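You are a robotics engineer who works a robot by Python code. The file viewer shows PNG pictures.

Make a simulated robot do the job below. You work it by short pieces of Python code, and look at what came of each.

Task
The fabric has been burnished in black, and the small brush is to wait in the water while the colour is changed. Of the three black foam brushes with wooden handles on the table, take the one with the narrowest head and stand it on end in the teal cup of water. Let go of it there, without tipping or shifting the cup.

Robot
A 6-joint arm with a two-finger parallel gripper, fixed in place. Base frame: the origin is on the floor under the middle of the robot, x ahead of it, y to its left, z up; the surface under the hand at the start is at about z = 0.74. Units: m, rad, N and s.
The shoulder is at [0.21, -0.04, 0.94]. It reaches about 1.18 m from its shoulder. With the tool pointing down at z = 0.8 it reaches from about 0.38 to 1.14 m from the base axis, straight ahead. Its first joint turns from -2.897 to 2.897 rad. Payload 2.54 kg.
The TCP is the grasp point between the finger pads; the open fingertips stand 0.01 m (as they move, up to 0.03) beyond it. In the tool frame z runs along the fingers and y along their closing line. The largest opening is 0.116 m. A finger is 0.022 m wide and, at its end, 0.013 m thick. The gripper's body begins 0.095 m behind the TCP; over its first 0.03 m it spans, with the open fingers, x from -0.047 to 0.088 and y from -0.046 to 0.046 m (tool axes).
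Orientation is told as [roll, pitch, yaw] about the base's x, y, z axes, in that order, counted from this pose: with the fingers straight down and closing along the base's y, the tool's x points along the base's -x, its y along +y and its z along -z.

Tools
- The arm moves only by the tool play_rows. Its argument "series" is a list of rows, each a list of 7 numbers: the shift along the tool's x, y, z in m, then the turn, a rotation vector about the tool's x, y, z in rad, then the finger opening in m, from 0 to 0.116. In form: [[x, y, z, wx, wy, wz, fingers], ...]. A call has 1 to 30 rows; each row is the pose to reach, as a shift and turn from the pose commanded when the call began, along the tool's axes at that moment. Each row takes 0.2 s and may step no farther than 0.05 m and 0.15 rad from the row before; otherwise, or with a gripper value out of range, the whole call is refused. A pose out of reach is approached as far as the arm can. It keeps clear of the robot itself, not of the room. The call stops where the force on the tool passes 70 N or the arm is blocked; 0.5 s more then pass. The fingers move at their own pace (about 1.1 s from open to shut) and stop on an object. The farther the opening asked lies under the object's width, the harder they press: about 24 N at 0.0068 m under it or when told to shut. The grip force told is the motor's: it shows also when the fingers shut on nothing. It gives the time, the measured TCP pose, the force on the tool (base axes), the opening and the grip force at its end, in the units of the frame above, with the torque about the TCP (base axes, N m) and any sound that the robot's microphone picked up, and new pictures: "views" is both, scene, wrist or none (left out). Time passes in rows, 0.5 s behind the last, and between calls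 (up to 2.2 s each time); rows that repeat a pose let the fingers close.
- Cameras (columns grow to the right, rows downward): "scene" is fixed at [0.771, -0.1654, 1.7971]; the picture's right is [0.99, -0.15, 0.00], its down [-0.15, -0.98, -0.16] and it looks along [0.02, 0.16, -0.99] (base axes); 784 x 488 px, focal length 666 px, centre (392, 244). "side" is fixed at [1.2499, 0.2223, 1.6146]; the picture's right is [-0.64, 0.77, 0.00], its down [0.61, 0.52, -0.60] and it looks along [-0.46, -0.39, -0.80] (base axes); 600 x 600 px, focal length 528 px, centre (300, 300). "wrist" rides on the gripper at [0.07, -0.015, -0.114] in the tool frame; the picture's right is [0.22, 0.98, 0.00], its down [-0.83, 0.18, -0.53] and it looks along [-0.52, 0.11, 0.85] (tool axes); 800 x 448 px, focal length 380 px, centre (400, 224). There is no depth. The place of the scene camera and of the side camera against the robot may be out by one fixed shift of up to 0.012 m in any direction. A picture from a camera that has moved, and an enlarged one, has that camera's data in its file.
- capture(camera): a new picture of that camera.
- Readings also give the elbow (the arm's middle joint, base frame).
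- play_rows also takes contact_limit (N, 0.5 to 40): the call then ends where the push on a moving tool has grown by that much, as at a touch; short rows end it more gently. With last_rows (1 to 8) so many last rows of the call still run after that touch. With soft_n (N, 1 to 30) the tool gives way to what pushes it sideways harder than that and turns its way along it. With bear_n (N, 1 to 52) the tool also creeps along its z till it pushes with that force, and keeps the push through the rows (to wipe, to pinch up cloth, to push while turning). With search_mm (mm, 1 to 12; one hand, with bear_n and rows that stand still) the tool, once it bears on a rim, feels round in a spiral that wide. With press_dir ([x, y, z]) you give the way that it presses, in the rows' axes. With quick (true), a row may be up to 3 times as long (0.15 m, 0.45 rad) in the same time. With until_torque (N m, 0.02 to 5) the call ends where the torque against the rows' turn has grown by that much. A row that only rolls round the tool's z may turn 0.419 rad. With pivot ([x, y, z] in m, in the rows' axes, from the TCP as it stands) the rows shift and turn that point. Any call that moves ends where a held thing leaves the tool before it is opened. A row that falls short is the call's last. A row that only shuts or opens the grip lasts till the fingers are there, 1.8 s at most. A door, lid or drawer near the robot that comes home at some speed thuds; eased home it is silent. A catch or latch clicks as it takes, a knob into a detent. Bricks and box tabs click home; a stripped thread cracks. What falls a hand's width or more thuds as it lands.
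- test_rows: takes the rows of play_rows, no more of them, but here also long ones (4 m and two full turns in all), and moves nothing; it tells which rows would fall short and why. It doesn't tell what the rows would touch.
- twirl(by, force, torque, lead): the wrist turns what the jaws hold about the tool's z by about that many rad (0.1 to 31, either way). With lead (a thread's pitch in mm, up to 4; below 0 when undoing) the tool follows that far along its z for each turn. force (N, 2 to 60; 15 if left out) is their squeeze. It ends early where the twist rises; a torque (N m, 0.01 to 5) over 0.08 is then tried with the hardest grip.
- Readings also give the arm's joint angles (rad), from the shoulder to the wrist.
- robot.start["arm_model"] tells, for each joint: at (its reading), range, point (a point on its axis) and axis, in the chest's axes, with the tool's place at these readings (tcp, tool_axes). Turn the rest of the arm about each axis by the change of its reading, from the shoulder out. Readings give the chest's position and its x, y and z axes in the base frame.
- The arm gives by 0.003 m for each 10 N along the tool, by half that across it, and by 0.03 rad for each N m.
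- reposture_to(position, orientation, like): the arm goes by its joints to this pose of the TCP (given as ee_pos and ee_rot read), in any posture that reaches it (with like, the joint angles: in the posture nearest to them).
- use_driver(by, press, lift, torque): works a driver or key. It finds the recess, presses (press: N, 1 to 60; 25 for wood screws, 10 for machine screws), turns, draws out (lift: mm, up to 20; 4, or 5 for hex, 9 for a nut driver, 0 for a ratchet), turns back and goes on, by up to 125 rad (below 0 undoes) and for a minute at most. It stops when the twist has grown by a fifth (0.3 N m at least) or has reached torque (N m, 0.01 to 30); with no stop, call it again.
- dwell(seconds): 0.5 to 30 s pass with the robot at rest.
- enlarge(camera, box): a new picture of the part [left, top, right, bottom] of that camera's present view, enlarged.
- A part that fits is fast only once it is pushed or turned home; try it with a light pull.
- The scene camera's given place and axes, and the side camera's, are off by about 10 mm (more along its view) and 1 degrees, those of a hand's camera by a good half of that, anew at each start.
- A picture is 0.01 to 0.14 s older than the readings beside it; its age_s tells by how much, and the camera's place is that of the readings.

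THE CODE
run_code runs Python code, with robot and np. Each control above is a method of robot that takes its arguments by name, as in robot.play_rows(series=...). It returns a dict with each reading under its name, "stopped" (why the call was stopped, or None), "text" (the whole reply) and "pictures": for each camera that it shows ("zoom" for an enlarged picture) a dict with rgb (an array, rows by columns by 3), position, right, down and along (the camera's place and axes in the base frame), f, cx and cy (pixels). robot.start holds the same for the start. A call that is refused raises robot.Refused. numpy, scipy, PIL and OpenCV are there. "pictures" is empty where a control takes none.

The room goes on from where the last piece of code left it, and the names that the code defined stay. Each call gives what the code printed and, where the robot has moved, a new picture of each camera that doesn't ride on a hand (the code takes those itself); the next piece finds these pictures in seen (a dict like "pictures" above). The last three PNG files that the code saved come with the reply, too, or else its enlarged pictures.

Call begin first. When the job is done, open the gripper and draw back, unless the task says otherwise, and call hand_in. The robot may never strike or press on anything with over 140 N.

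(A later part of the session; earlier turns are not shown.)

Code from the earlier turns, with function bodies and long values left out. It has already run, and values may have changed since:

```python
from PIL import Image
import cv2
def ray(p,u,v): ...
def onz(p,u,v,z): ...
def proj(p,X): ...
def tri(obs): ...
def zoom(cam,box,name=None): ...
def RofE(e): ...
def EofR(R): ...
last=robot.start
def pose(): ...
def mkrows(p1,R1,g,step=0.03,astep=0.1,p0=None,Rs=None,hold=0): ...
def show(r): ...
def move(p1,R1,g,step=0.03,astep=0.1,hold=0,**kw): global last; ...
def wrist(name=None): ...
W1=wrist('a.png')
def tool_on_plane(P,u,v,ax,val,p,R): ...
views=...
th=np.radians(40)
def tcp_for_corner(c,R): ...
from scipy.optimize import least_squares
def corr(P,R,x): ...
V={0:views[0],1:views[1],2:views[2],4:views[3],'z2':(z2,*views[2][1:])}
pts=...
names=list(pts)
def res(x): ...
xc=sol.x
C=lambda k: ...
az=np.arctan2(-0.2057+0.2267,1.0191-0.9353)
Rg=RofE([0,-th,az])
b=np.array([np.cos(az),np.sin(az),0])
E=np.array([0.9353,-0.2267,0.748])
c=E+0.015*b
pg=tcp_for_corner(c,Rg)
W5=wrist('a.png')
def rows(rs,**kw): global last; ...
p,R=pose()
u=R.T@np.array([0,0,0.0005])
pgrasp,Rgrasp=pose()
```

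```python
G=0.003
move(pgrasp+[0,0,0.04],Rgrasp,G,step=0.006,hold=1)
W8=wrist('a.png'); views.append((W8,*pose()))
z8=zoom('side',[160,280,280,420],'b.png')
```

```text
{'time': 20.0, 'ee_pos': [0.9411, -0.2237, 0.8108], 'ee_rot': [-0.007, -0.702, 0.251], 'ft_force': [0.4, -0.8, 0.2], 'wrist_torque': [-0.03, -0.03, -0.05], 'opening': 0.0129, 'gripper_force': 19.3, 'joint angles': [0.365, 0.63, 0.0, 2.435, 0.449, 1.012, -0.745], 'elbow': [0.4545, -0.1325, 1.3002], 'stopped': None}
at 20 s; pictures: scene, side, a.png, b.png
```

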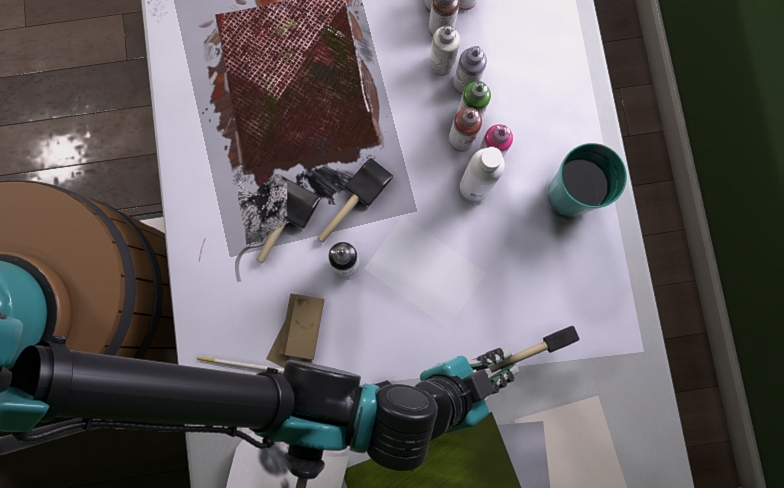

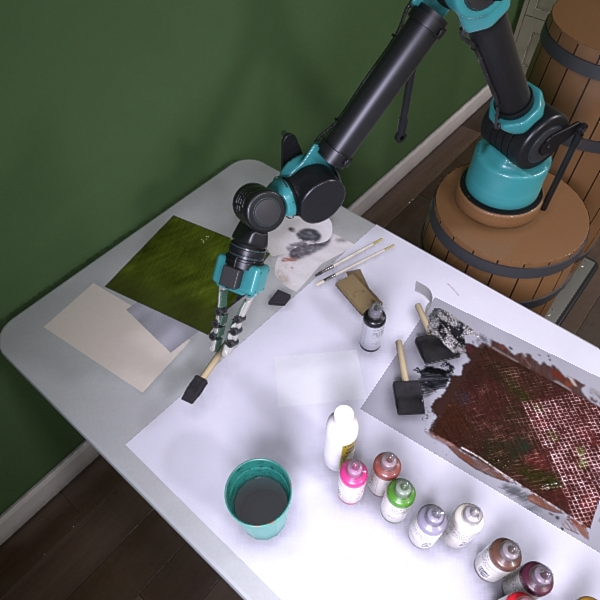

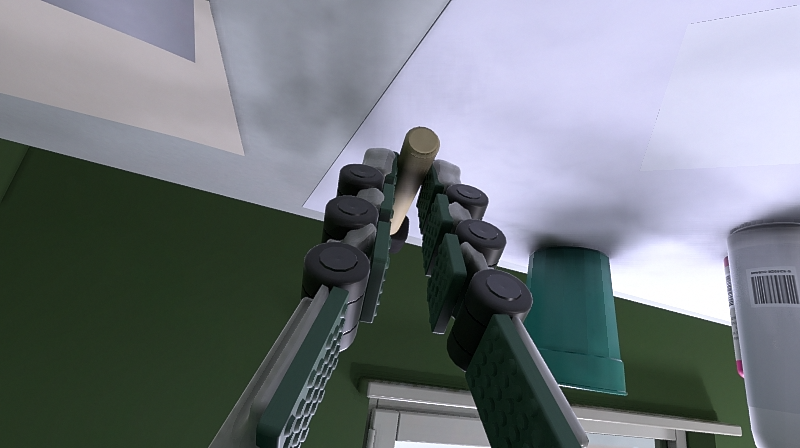

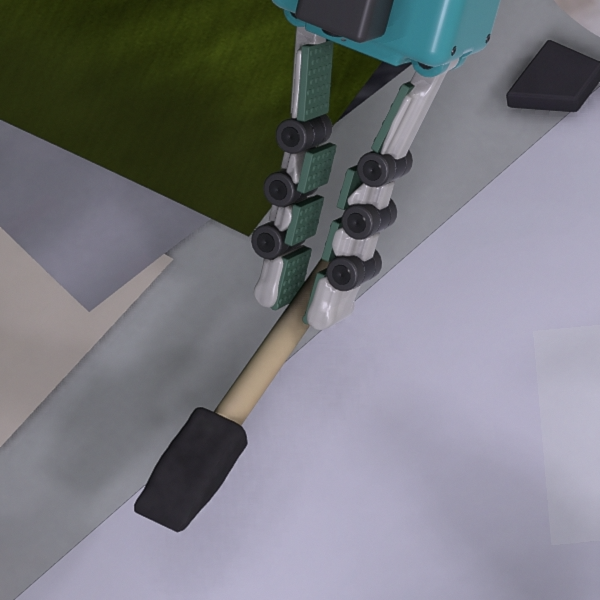

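```python
d=np.array([1.0191,-0.2057,0.7536])-E; d/=np.linalg.norm(d)
end_t=Rgrasp.T@(E-pgrasp); tip_t=Rgrasp.T@(E+0.140*d-pgrasp)
end_t[1]=0; tip_t[1]=0
d_t=(tip_t-end_t)/np.linalg.norm(tip_t-end_t); print(end_t,tip_t,d_t)
beta=np.arctan2(-d_t[0],d_t[2]); print(np.degrees(beta))
def Rcup(azim,lean=0): return RofE([0,beta-lean,azim-np.pi])
Rc=Rcup(np.radians(80)); print(Rc, Rc@d_t)
move([0.97,-0.21,0.98],Rgrasp,G,step=0.02)
tp=np.array([1.08,-0.14,1.05])
print(robot.test_rows(series=mkrows(tp,Rc,G,step=0.03,astep=0.09))['text'],len(mkrows(tp,Rc,G,step=0.03,astep=0.09)))
for q in ([1.11,0.0,1.05],[1.11,0.02,0.89]):
    print(robot.test_rows(series=[mkrows(tp,Rc,G)[-1],mkrows(q,Rc,G)[-1]])['text'])
```

```text
[0.0203 0.     0.0129] [-0.0929  0.      0.0953] [-0.8085  0.      0.5886]
53.94513425163245
[[ 0.1022  0.9848  0.1404]
 [ 0.5796 -0.1736  0.7962]
 [ 0.8085 -0.     -0.5886]] [-0. -0. -1.]
{'time': 22.1, 'ee_pos': [0.9712, -0.2123, 0.9794], 'ee_rot': [-0.003, -0.69, 0.249], 'ft_force': [0.0, 0.1, 0.8], 'wrist_torque': [0.01, -0.02, -0.01], 'opening': 0.0129, 'gripper_force': 18.8, 'joint angles': [0.332, 0.438, 0.0, 2.023, 0.424, 1.007, -0.705], 'elbow': [0.3894, -0.1, 1.3443], 'stopped': None}
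every row is in reach 27
every row is in reach
every row is in reach
at 22 s; pictures: scene, side
```

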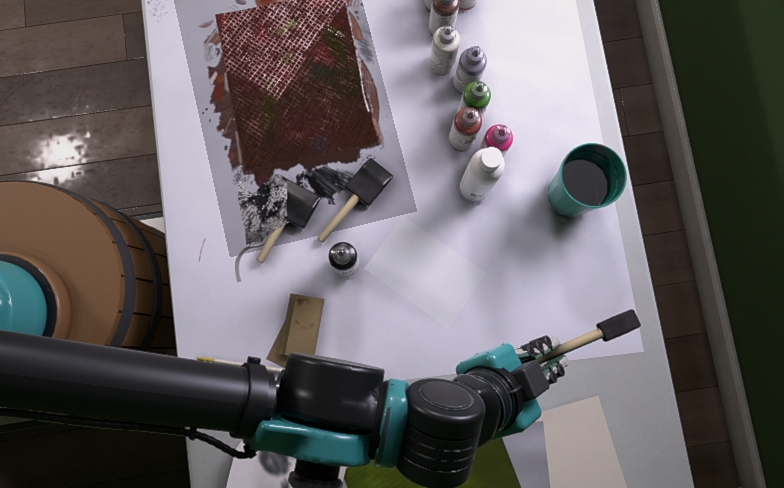

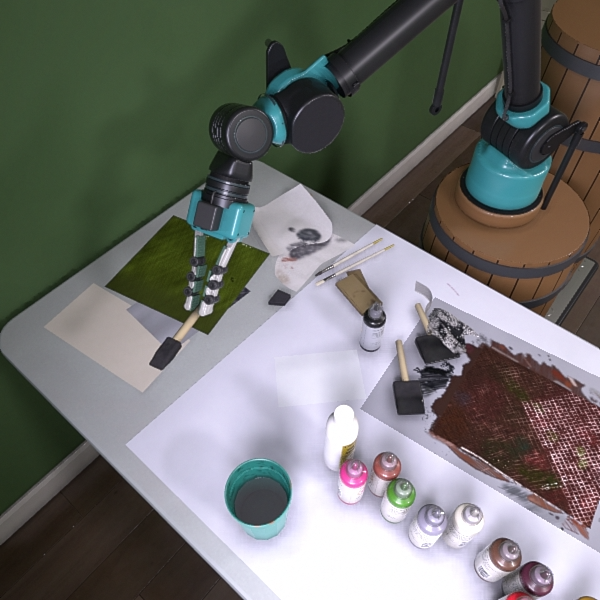

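```python
move([1.08,-0.13,1.04],Rc,G,step=0.03,astep=0.085,hold=1)
W9=wrist('a.png'); views.append((W9,*pose()))
```

```text
{'time': 28.1, 'ee_pos': [1.0805, -0.1306, 1.0408], 'ee_rot': [-0.004, 0.946, -1.747], 'ft_force': [0.1, 0.0, -0.7], 'wrist_torque': [-0.02, 0.03, 0.02], 'opening': 0.0129, 'gripper_force': 19.5, 'joint angles': [0.33, 1.063, 0.0, 1.492, 0.939, 1.698, 1.48], 'elbow': [0.5781, -0.1657, 1.1555], 'stopped': None}
at 28 s; pictures: scene, side, a.png
```

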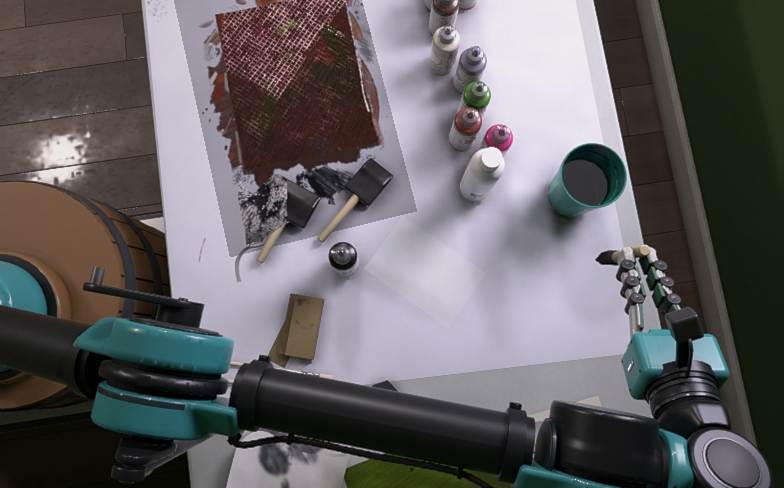

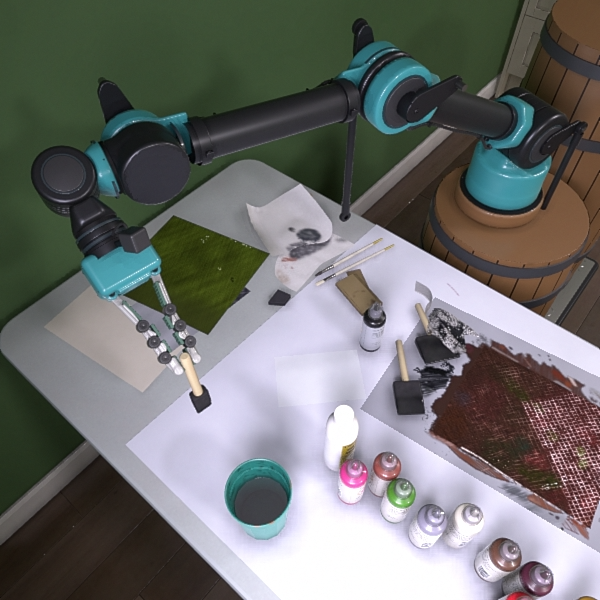

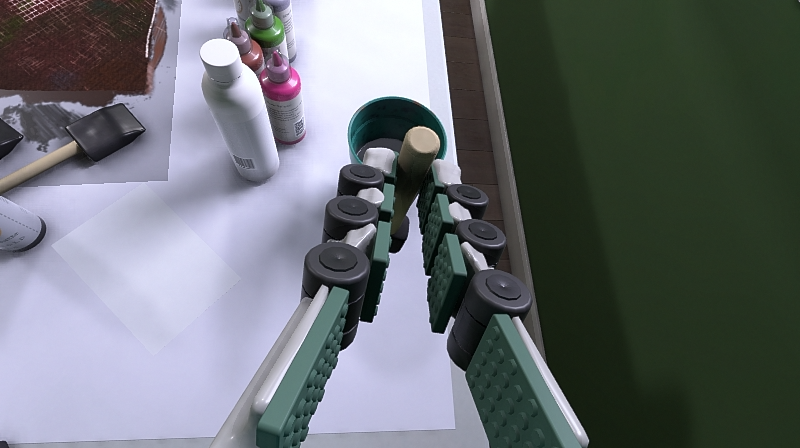

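```python
z9=zoom('wrist',[330,85,470,185],'a.png')
SC=robot.start['pictures']['scene']; SI=robot.start['pictures']['side']
print('rod t6',tri([(SC,117,393),(SI,410,148)]))
for z in (0.85,0.9,0.95,1.0,1.05): 
    X=onz(SI,345,217,z); print(X,proj(SC,X))
def crop(P,box,k,name):
    Image.fromarray(P['rgb']).crop(box).resize(((box[2]-box[0])*k,(box[3]-box[1])*k),Image.BICUBIC).save(name)
crop(W1,(500,280,640,420),5,'b.png')
crop(W8,(500,230,660,410),4,'c.png')
```

```text
rod t6 (array([ 0.4309, -0.1679,  0.9501]), [np.float64(0.007537862226362121), np.float64(0.0075378622263622885)])
[ 0.5908 -0.2111  0.85  ] [268.2545 406.6971]
[ 0.6339 -0.1828  0.9   ] [291.2251 382.8938]
[ 0.677  -0.1544  0.95  ] [316.6002 356.5988]
[ 0.7201 -0.1261  1.    ] [344.7783 327.3992]
[ 0.7632 -0.0977  1.05  ] [376.2509 294.7857]
at 28 s; pictures: a.png, b.png, c.png
```

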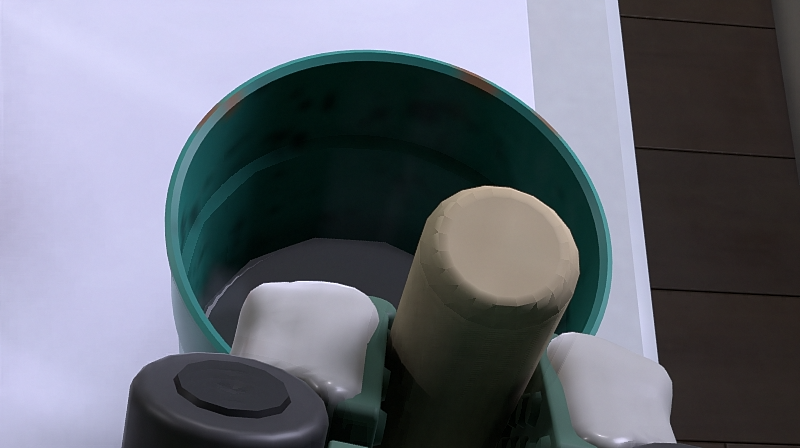

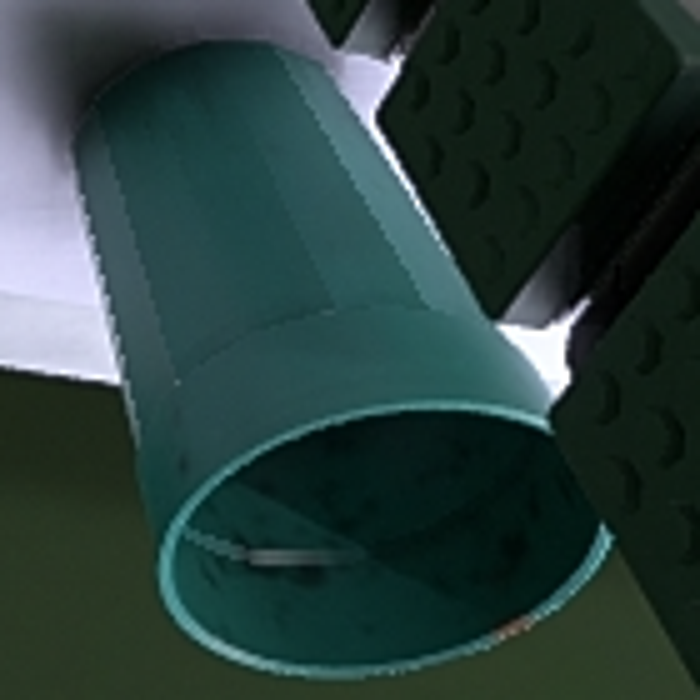

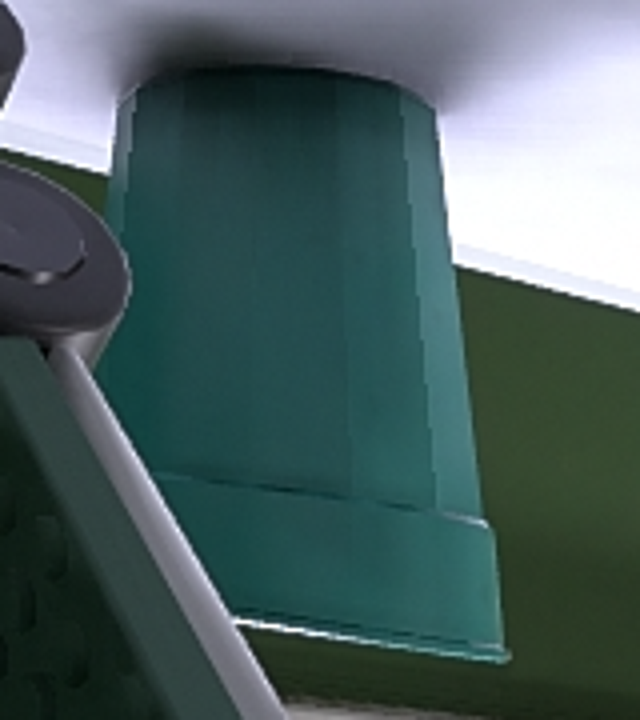

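```python
obs=[(0.243,0.625,2.053,[0.4646,-0.1029,1.3018],(410,148),(425,60)),(0.365,0.592,2.395,[0.4431,-0.1311,1.3108],(407,130),(415,55)),(0.367,.703,2.517,[0.4787,-0.1432,1.2808],(388,150),(402,90)),(0.332,0.438,2.023,[0.3894,-0.1,1.3443],(436,110),(460,0)),(0.33,1.063,1.492,[0.5781,-0.1657,1.1555],(345,217),(352,110))]
S=np.array([0.21,-0.04,0.94])
for l in (-0.07,-0.05):
  for q1,q2,q4,el,uv,uv2 in obs:
    er=np.array([np.cos(q1),-np.sin(q1),0]); n=np.array([np.sin(q1),np.cos(q1),0])
    out=[]
    for w_ in (uv,uv2):
        o,dd=ray(SI,*w_); X=o+dd*(l-(o-S)@n)/(dd@n); out.append(X)
    rel=out[0]-np.array(el); dr=out[0]-out[1]
    print(l,q2,q4,out[0],'rel elbow',round(rel@er,3),round(rel[2],3),'len',round(np.hypot(rel@er,rel[2]),3),'ang',round(np.arctan2(rel[2],rel@er),3),'dir',round(np.arctan2(dr[2],dr@er),3))
# rim fit
Cv=lambda P,R: corr(P,R,xc)
R9=views[-1][2]; R8=views[-2][2]
rim=[(Cv(z9,R9),[(165,225),(180,155),(225,97),(300,58),(370,50),(450,64),(520,100),(575,155),(605,215),(612,260),(600,320)]),
(Cv(W1,views[1][2]),[(500+u/5-0.4,280+v/5-0.4) for u,v in [(158,575),(190,495),(280,432),(400,402),(520,412),(612,545),(560,605),(450,660),(330,679),(220,658),(175,625)]]),
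(Cv(W8,R8),[(500+u/4-0.4,230+v/4-0.4) for u,v in [(512,660),(400,643),(240,624)]])]
def rr(x):
    t=np.linspace(0,2*np.pi,1440); c=np.c_[x[0]+x[3]*np.cos(t),x[1]+x[3]*np.sin(t),np.full_like(t,x[2])]
    r=[]
    for P,L in rim:
        rel=c-P['position']; a=rel@P['along']; uv=np.c_[P['cx']+P['f']*(rel@P['right'])/a,P['cy']+P['f']*(rel@P['down'])/a]
        for q in L: r.append(np.min(np.linalg.norm(uv-q,axis=1))*380/P['f'])
    return np.array(r)
so=least_squares(rr,[1.111,0.025,0.866,0.047],diff_step=1e-4,x_scale=0.01); print(so.x,so.fun)
print('base',[onz(Cv(W8,R8),500+u/4,230+v/4,0.743) for u,v in [(118,105),(280,66),(437,112)]])
```

```text
-0.07 0.625 2.053 [ 0.4433 -0.1699  0.9548] rel elbow -0.005 -0.347 len 0.347 ang -1.584 dir -1.609
-0.07 0.592 2.395 [ 0.4204 -0.1953  0.9726] rel elbow 0.002 -0.338 len 0.338 ang -1.566 dir -1.661
-0.07 0.703 2.517 [ 0.4577 -0.2102  0.9387] rel elbow 0.004 -0.342 len 0.342 ang -1.558 dir -1.493
-0.07 0.438 2.023 [ 0.3666 -0.168   1.002 ] rel elbow 0.001 -0.342 len 0.342 ang -1.569 dir -1.589
-0.07 1.063 1.492 [ 0.5575 -0.233   0.8113] rel elbow 0.002 -0.344 len 0.344 ang -1.564 dir -1.597
-0.05 0.625 2.053 [ 0.4713 -0.1563  0.9778] rel elbow 0.019 -0.324 len 0.325 ang -1.511 dir -1.609
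-0.05 0.592 2.395 [ 0.4446 -0.1832  0.9913] rel elbow 0.02 -0.32 len 0.32 ang -1.508 dir -1.661
-0.05 0.703 2.517 [ 0.4807 -0.1976  0.9583] rel elbow 0.021 -0.322 len 0.323 ang -1.505 dir -1.493
-0.05 0.438 2.023 [ 0.3935 -0.1561  1.0207] rel elbow 0.022 -0.324 len 0.324 ang -1.502 dir -1.589
-0.05 1.063 1.492 [ 0.5786 -0.2191  0.8358] rel elbow 0.018 -0.32 len 0.32 ang -1.515 dir -1.597
[1.1108 0.0174 0.8687 0.0465] [0.0934 1.6644 2.7612 3.1417 3.2315 2.8638 2.311  1.4596 0.2474 0.6723
 1.5485 1.0719 1.2097 0.7646 0.6394 0.1696 3.464  2.6429 1.9412 1.738
 1.3347 0.6395 6.4643 0.2813 0.828 ]
base [array([1.1462, 0.0048, 0.743 ]), array([1.0895, 0.0042, 0.743 ]), array([1.089 , 0.0553, 0.743 ])]
at 28 s; pictures: none, as the robot has not moved
```

```python
V[9]=views[-1]; V[8]=views[-2]; V[5]=views[4]
pts['sheet'][9]=(240,282); pts['grey'][9]=(168,181); pts['paper'][9]=(455,429); pts['paper'][8]=(302,206)
pts['beige'][8]=(245,155); pts['beige'][5]=(234,191); pts['blue'][8]=(195,63); pts['blue'][5]=(177,112); pts['end'][5]=(429,111)
rimraw=[((z9,R9),rim[0][1]),((W1,views[1][2]),rim[1][1]),((W8,R8),rim[2][1][:1])]
def res2(y):
    x=y[:-4]; cx,cy,cz,cr=y[-4:]
    r=list(res(x))
    for (P,R),L in rimraw:
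        Q=corr(P,R,x)
        for q in L:
            X=onz(Q,*q,cz); a=np.arctan2(X[1]-cy,X[0]-cx)
            t=a+np.linspace(-0.6,0.6,241); c=np.c_[cx+cr*np.cos(t),cy+cr*np.sin(t),np.full_like(t,cz)]
            rel=c-Q['position']; aa=rel@Q['along']; uv=np.c_[Q['cx']+Q['f']*(rel@Q['right'])/aa,Q['cy']+Q['f']*(rel@Q['down'])/aa]
            i=min(max(np.argmin(np.linalg.norm(uv-q,axis=1)),1),239); tg=uv[i+1]-uv[i-1]; tg/=np.linalg.norm(tg); e=np.array(q)-uv[i]
            r.append((tg[0]*e[1]-tg[1]*e[0])*380/Q['f'])
    return np.array(r)
s2=least_squares(res2,np.r_[xc,1.111,0.02,0.868,0.047],x_scale=0.01,loss='soft_l1',max_nfev=40)
print(s2.x[:10],s2.x[-4:],np.sqrt(np.mean(s2.fun**2)));print(s2.fun[-23:])
for i,n in enumerate(names): print(n,s2.x[10+3*i:13+3*i])
xc=s2.x[:-4]; cup=s2.x[-4:]
AZ=np.radians(55); Rc=Rcup(AZ)
tipw=np.array([cup[0],cup[1],0.91])
tp=tipw-Rc@tip_t; print(tp)
print(robot.test_rows(series=mkrows(tp,Rc,G,step=0.015,astep=0.05))['text'])
```

```text
[-0.0062 -0.001  -0.0012  0.0089  0.005   0.0084  0.0087  0.0281  0.0284
  0.0006] [1.1112 0.0194 0.8643 0.0473] 0.8672134098342873
[-0.4367 -0.3577 -0.1698  0.0707  0.0046  0.0553 -0.0001 -0.1045 -0.0729
 -0.1364 -0.5969 -0.2068  0.2238  0.4886  0.2417 -0.0181  0.7588  0.079
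 -0.1696  0.1258  0.4572  0.4842 -1.0011]
beige [ 1.0956 -0.2943  0.7429]
paper [ 1.1782 -0.24    0.7416]
green [ 0.9322 -0.2952  0.7382]
blue [ 1.0039 -0.3182  0.7434]
end [ 0.9325 -0.2273  0.7489]
tip [ 1.0646 -0.1957  0.7551]
sheet [ 0.9558 -0.0854  0.7436]
grey [0.8662 0.0291 0.7432]
[1.0983 0.0011 1.0412]
every row is in reach
at 28 s; pictures: scene, side
```

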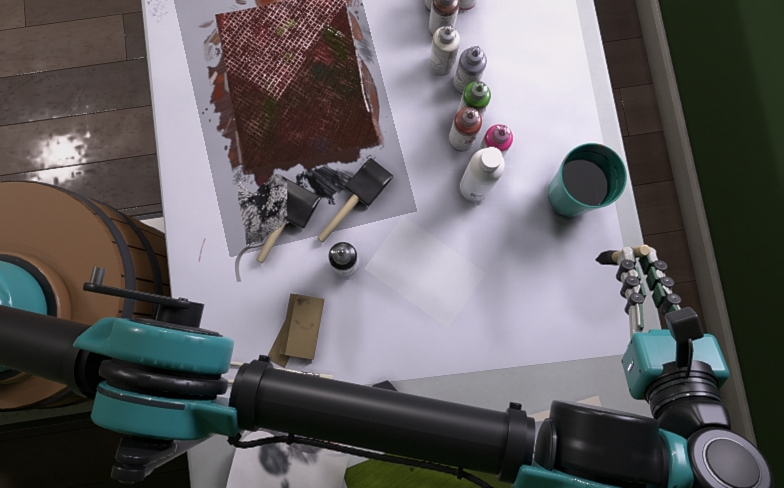

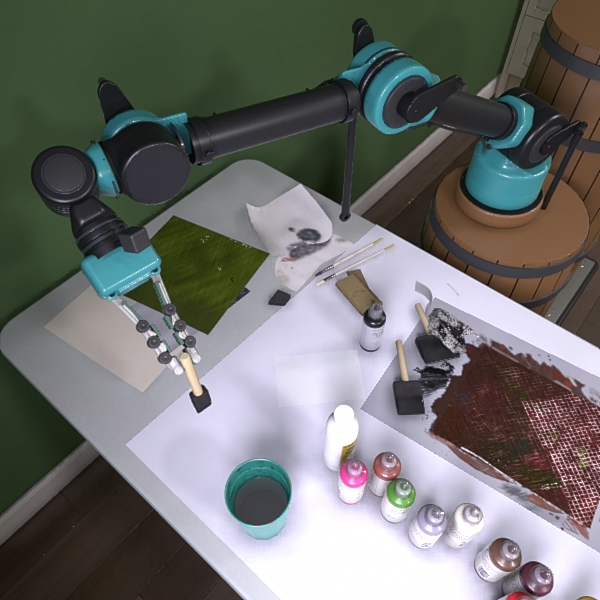

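```python
move(tp,Rc,G,step=0.012,astep=0.04,hold=1)
def overlay(P,name,extra=()):
    im=P['rgb'].copy()
    for t in np.linspace(0,2*np.pi,60):
        q=proj(P,[cup[0]+cup[3]*np.cos(t),cup[1]+cup[3]*np.sin(t),cup[2]]); cv2.circle(im,(int(round(q[0])),int(round(q[1]))),1,(255,0,0),-1)
    for X in extra:
        q=proj(P,X); cv2.circle(im,(int(round(q[0])),int(round(q[1]))),2,(255,255,0),-1)
    Image.fromarray(im).save(name)
p,R=pose()
W10=wrist(); overlay(corr(W10,R,xc),'a.png',[p+R@tip_t,p+R@end_t])
zs=zoom('side',[170,400,330,560],'b.png')
zt=zoom('scene',[520,100,720,240],'c.png')
```

```text
{'time': 31.2, 'ee_pos': [1.098, 0.002, 1.0412], 'ee_rot': [-0.002, 0.945, -2.183], 'ft_force': [-0.4, 0.5, 0.0], 'wrist_torque': [0.02, -0.02, 0.02], 'opening': 0.0129, 'gripper_force': 19.4, 'joint angles': [0.154, 0.73, 0.0, 1.787, 0.892, 1.204, 1.852], 'elbow': [0.5051, -0.0849, 1.2733], 'stopped': None}
at 31 s; pictures: scene, side, a.png, b.png, c.png
```

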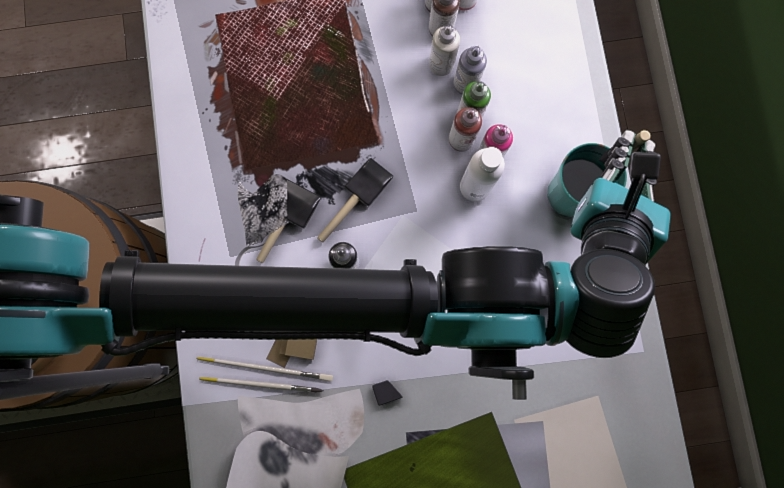

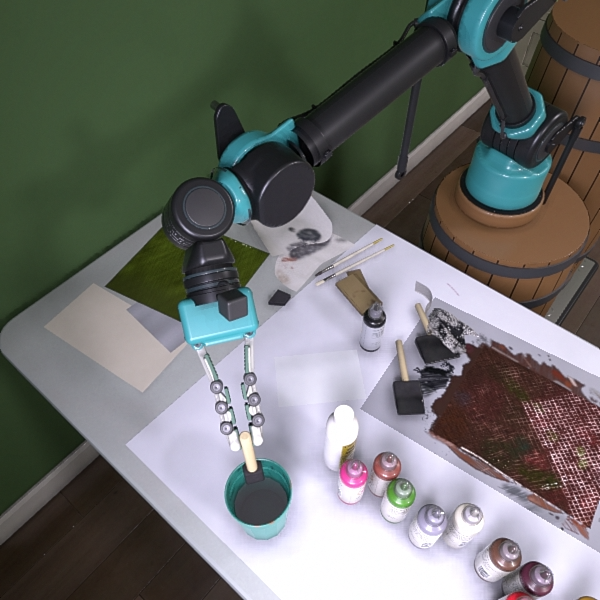

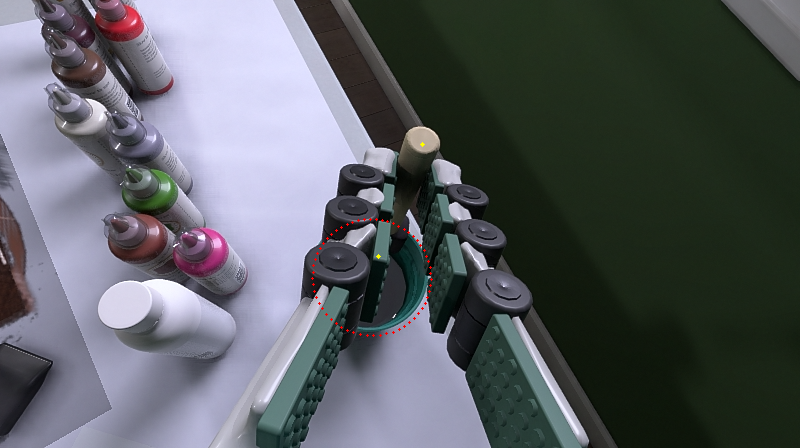

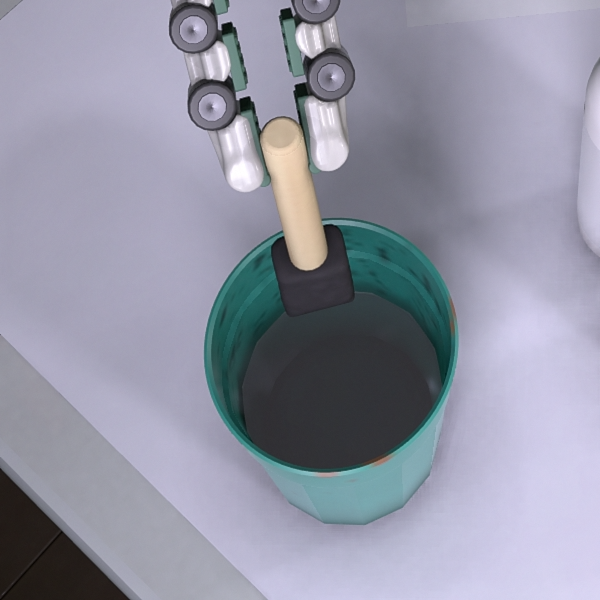

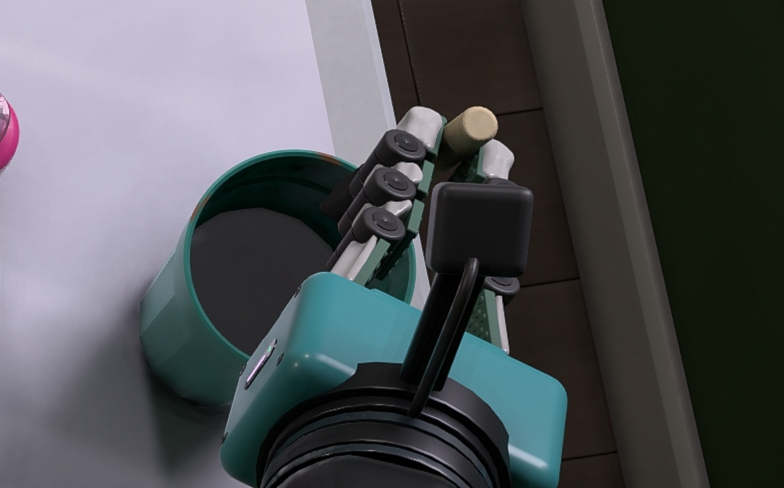

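```python
Rl=Rcup(AZ,np.radians(11)); print(Rl@d_t)
def tcp_tip(z,R=None,s=0.0):
    R=Rl if R is None else R
    return np.array([cup[0]+s*np.cos(AZ),cup[1]+s*np.sin(AZ),z])-R@tip_t
move(tcp_tip(0.885),Rl,G,step=0.008,astep=0.03)
move(tcp_tip(0.785),Rl,G,step=0.005,contact_limit=3)
p,R=pose(); print('tip',p+R@tip_t)
W11=wrist(); overlay(corr(W11,R,xc),'a.png',[p+R@tip_t,p+R@end_t])
zs=zoom('side',[190,430,320,560],'b.png')
zt=zoom('scene',[520,110,680,230],'c.png')
```

```text
[-0.1094 -0.1563 -0.9816]
{'time': 32.9, 'ee_pos': [1.1136, 0.0216, 1.0184], 'ee_rot': [0.002, 0.745, -2.177], 'ft_force': [0.4, 0.3, -0.8], 'wrist_torque': [0.01, 0.0, 0.01], 'opening': 0.0129, 'gripper_force': 19.4, 'joint angles': [0.091, 0.798, 0.0, 1.7, 0.675, 1.227, 1.965], 'elbow': [0.5258, -0.0707, 1.2507], 'stopped': None}
{'time': 37.5, 'ee_pos': [1.1135, 0.0228, 0.917], 'ee_rot': [0.002, 0.746, -2.185], 'ft_force': [-0.5, -0.4, 0.6], 'wrist_torque': [0.0, -0.01, -0.03], 'opening': 0.0129, 'gripper_force': 18.7, 'joint angles': [0.091, 0.857, 0.0, 1.915, 0.674, 1.22, 1.974], 'elbow': [0.5457, -0.0706, 1.2319], 'stopped': None}
tip [1.1116 0.0198 0.7839]
at 38 s; pictures: scene, side, a.png, b.png, c.png
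```

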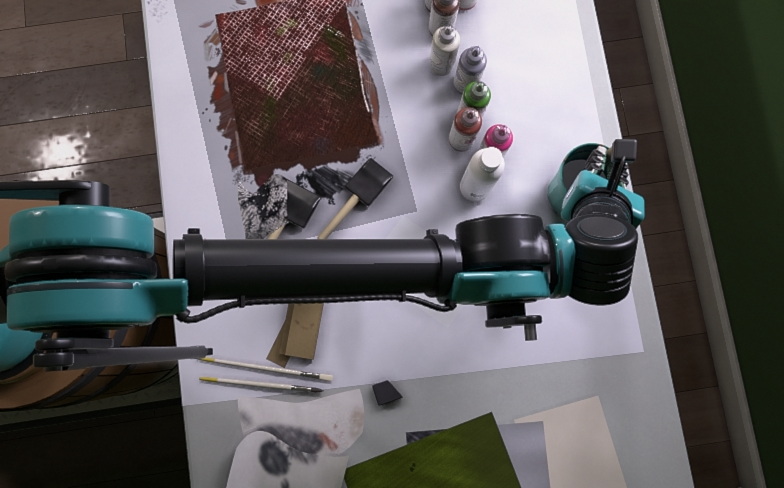

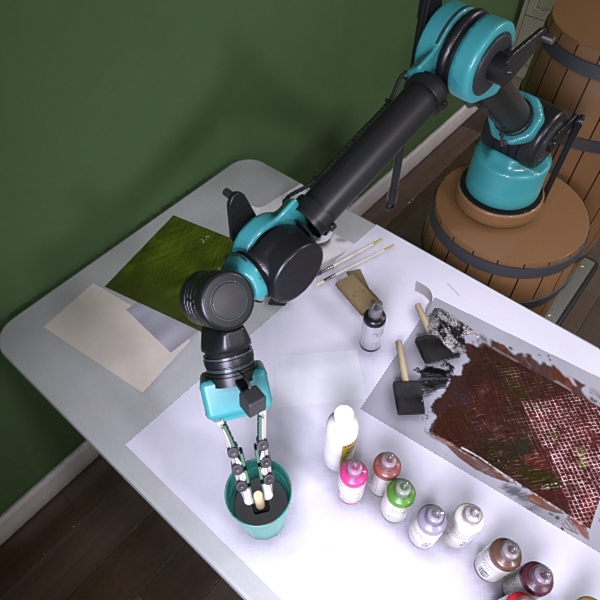

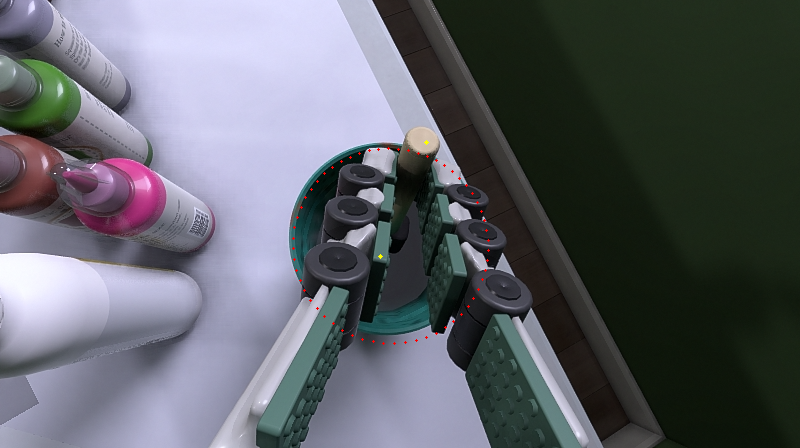

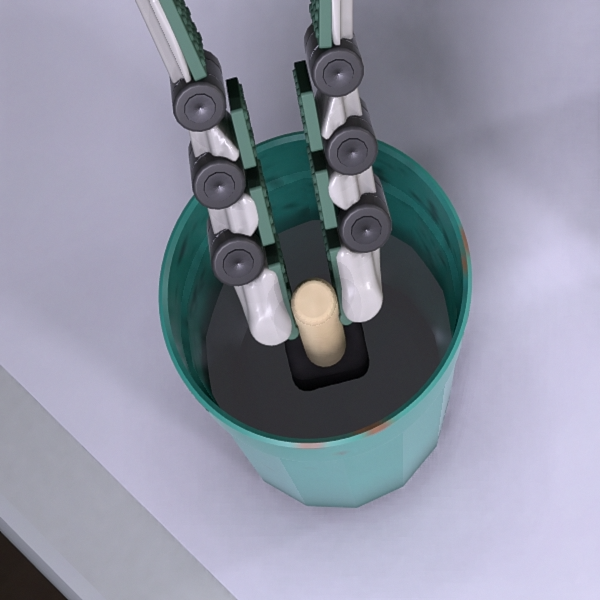

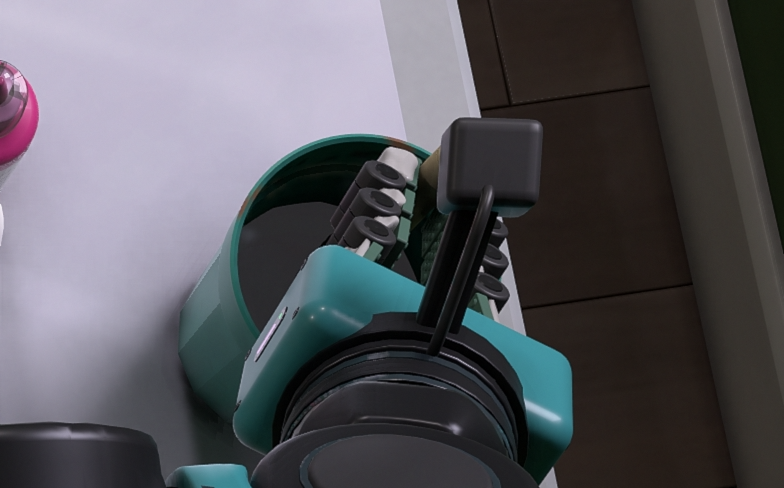

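```python
move(tcp_tip(0.762,s=0.002),Rl,G,step=0.003,contact_limit=2.5)
if last['stopped'] is None:
    move(tcp_tip(0.738,s=0.002),Rl,G,step=0.001,contact_limit=2)
p,R=pose(); print('tip',p+R@tip_t)
W12=wrist(); overlay(corr(W12,R,xc),'a.png',[p+R@tip_t,p+R@end_t])
zs=zoom('side',[190,430,320,560],'b.png')
zt=zoom('scene',[520,110,680,230],'c.png')
```

```text
{'time': 39.4, 'ee_pos': [1.1137, 0.0232, 0.8954], 'ee_rot': [-0.005, 0.757, -2.182], 'ft_force': [-0.7, 0.9, 0.4], 'wrist_torque': [-0.03, 0.02, -0.01], 'opening': 0.0129, 'gripper_force': 19.7, 'joint angles': [0.093, 0.881, 0.0, 1.951, 0.688, 1.227, 1.965], 'elbow': [0.5492, -0.0727, 1.2208], 'stopped': None}
{'time': 44.5, 'ee_pos': [1.1138, 0.0236, 0.8765], 'ee_rot': [0.01, 0.751, -2.174], 'ft_force': [0.4, -0.6, -0.5], 'wrist_torque': [0.01, -0.03, -0.02], 'opening': 0.0129, 'gripper_force': 19.1, 'joint angles': [0.091, 0.899, 0.0, 1.99, 0.679, 1.22, 1.962], 'elbow': [0.5578, -0.0704, 1.2166], 'stopped': "stopped in row 23: the force on the tool changed by as much as was asked; the commanded pose now lies on the row's line, as far along as the tool got"}
tip [1.113  0.0207 0.7434]
at 44 s; pictures: scene, side, a.png, b.png, c.png
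```

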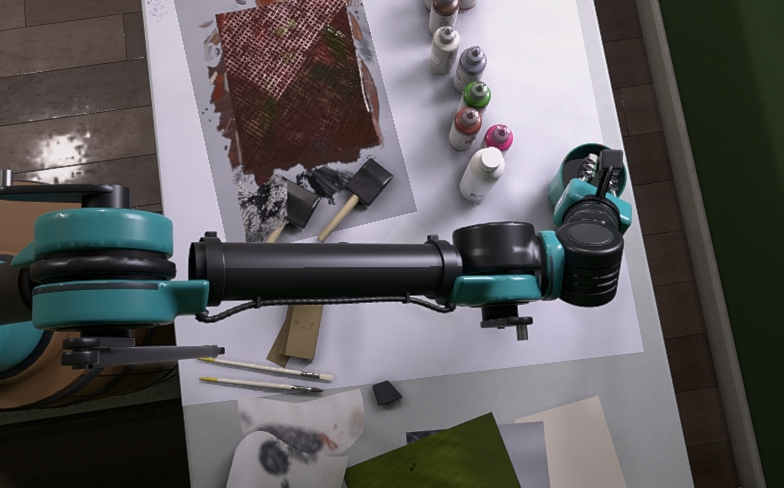

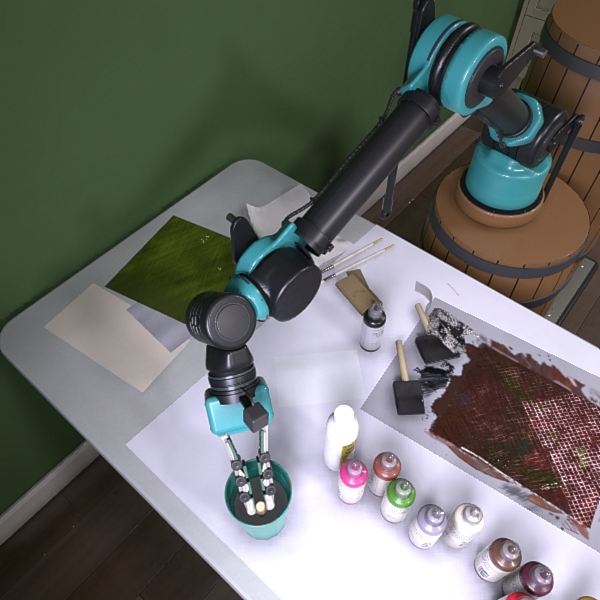

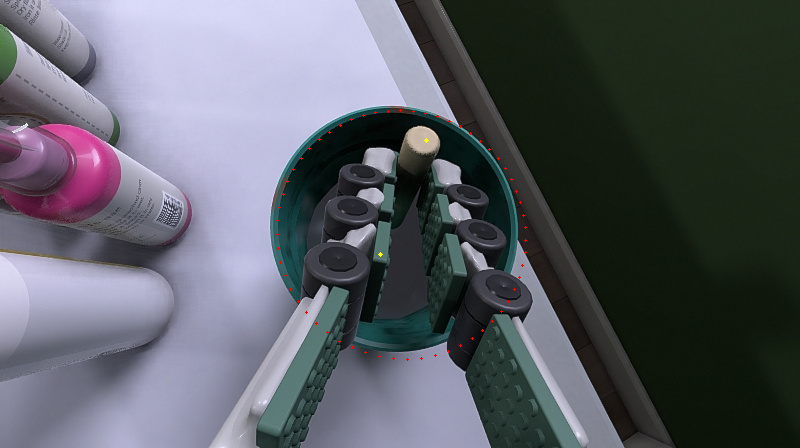

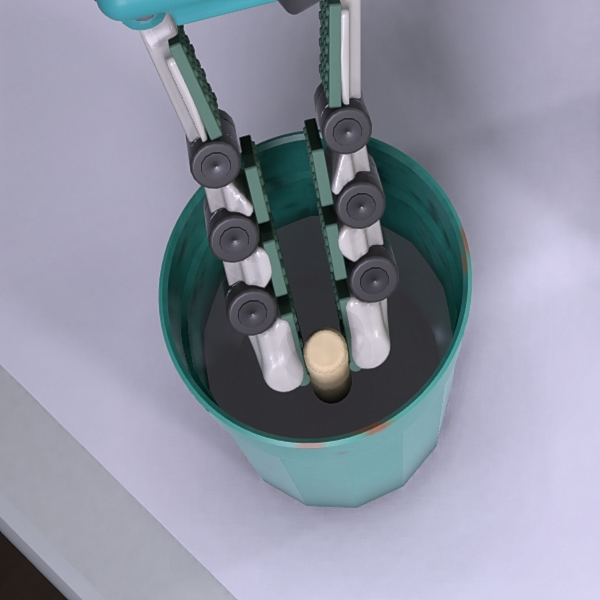

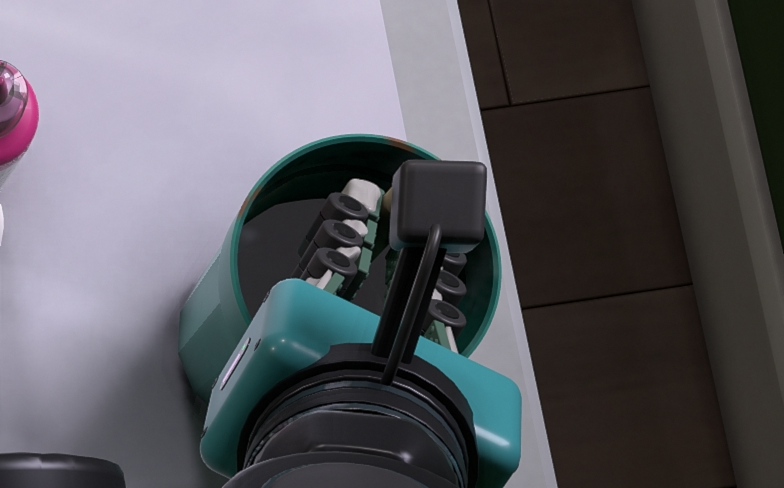

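```python
rows([[0,0,0,0,0,0,0.012],[0,0,0,0,0,0,0.016],[0,0,0,0,0,0,0.020],[0,0,0,0,0,0,0.022]]+[[0,0,0,0,0,0,0.022]]*5)
W13=wrist('a.png')
zs=zoom('side',[190,430,320,560],'b.png')
```

```text
{'time': 46.6, 'ee_pos': [1.1138, 0.0238, 0.8767], 'ee_rot': [0.003, 0.75, -2.185], 'ft_force': [-0.3, -0.2, 0.2], 'wrist_torque': [0.01, 0.0, 0.03], 'opening': 0.0218, 'gripper_force': 0.0, 'joint angles': [0.089, 0.897, 0.0, 1.99, 0.677, 1.218, 1.972], 'elbow': [0.5564, -0.0704, 1.2213], 'stopped': None}
at 47 s; pictures: scene, side, a.png, b.png
```

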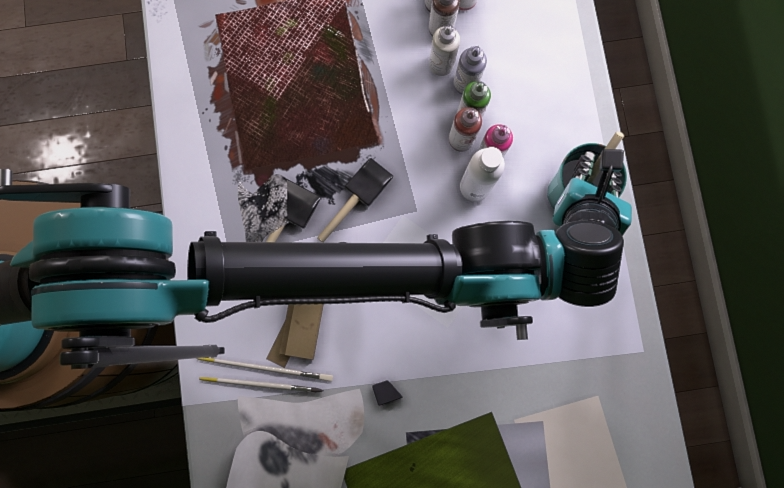

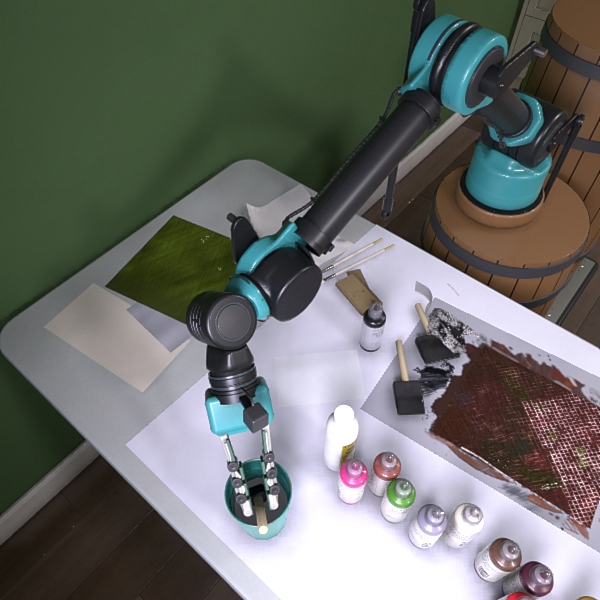

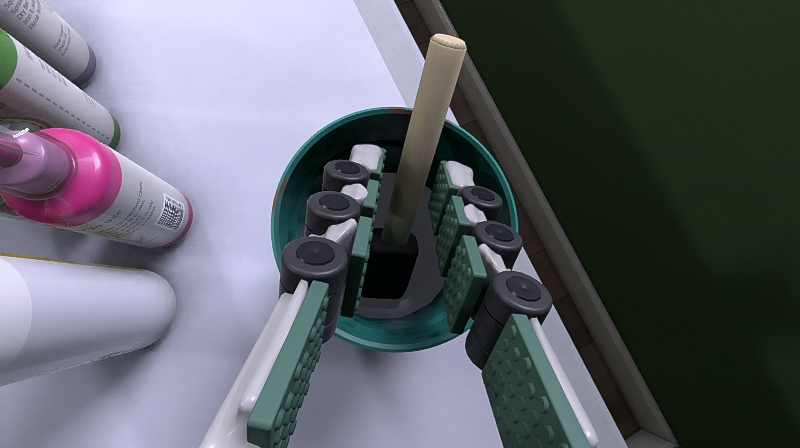

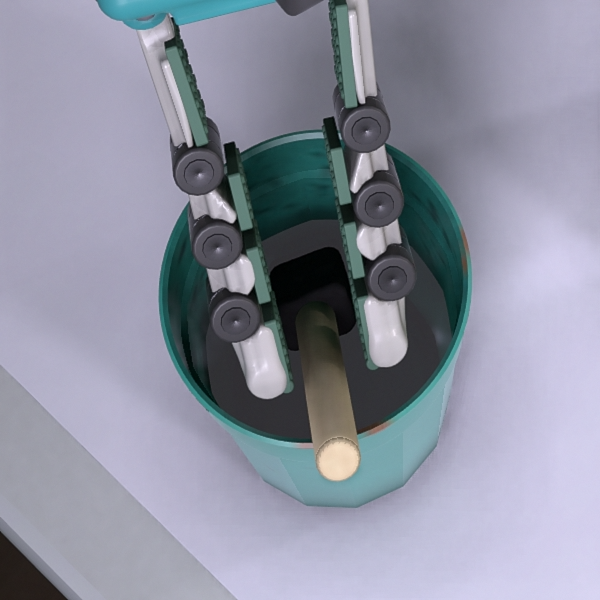

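```python
p,R=pose(); prel,Rrel=p.copy(),R.copy()
h=np.array([np.cos(AZ),np.sin(AZ),0])
move(p-0.045*h+[0,0,0.06],R,0.022,step=0.005,contact_limit=3)
W14=wrist('a.png'); v14=(W14,*pose())
p,R=pose()
move(p-0.07*h+[0,-0.03,0.02],R,0.06,step=0.012,hold=3)
W15=wrist('a.png'); v15=(W15,*pose())
zs=zoom('side',[190,430,320,560],'b.png')
zt=zoom('scene',[520,110,680,230],'c.png')
```

```text
{'time': 50.3, 'ee_pos': [1.0868, -0.015, 0.9362], 'ee_rot': [0.003, 0.75, -2.185], 'ft_force': [0.1, -0.2, 0.3], 'wrist_torque': [0.0, 0.01, 0.01], 'opening': 0.0218, 'gripper_force': 0.1, 'joint angles': [0.141, 0.791, 0.0, 1.923, 0.691, 1.25, 1.93], 'elbow': [0.5237, -0.0835, 1.2502], 'stopped': None}
{'time': 52.7, 'ee_pos': [1.0471, -0.101, 0.9552], 'ee_rot': [0.001, 0.75, -2.185], 'ft_force': [-0.2, 0.0, -0.9], 'wrist_torque': [0.01, -0.02, 0.01], 'opening': 0.0602, 'gripper_force': 0.1, 'joint angles': [0.26, 0.723, 0.0, 1.923, 0.717, 1.328, 1.836], 'elbow': [0.4979, -0.119, 1.2763], 'stopped': None}
at 53 s; pictures: scene, side, a.png, b.png, c.png
```

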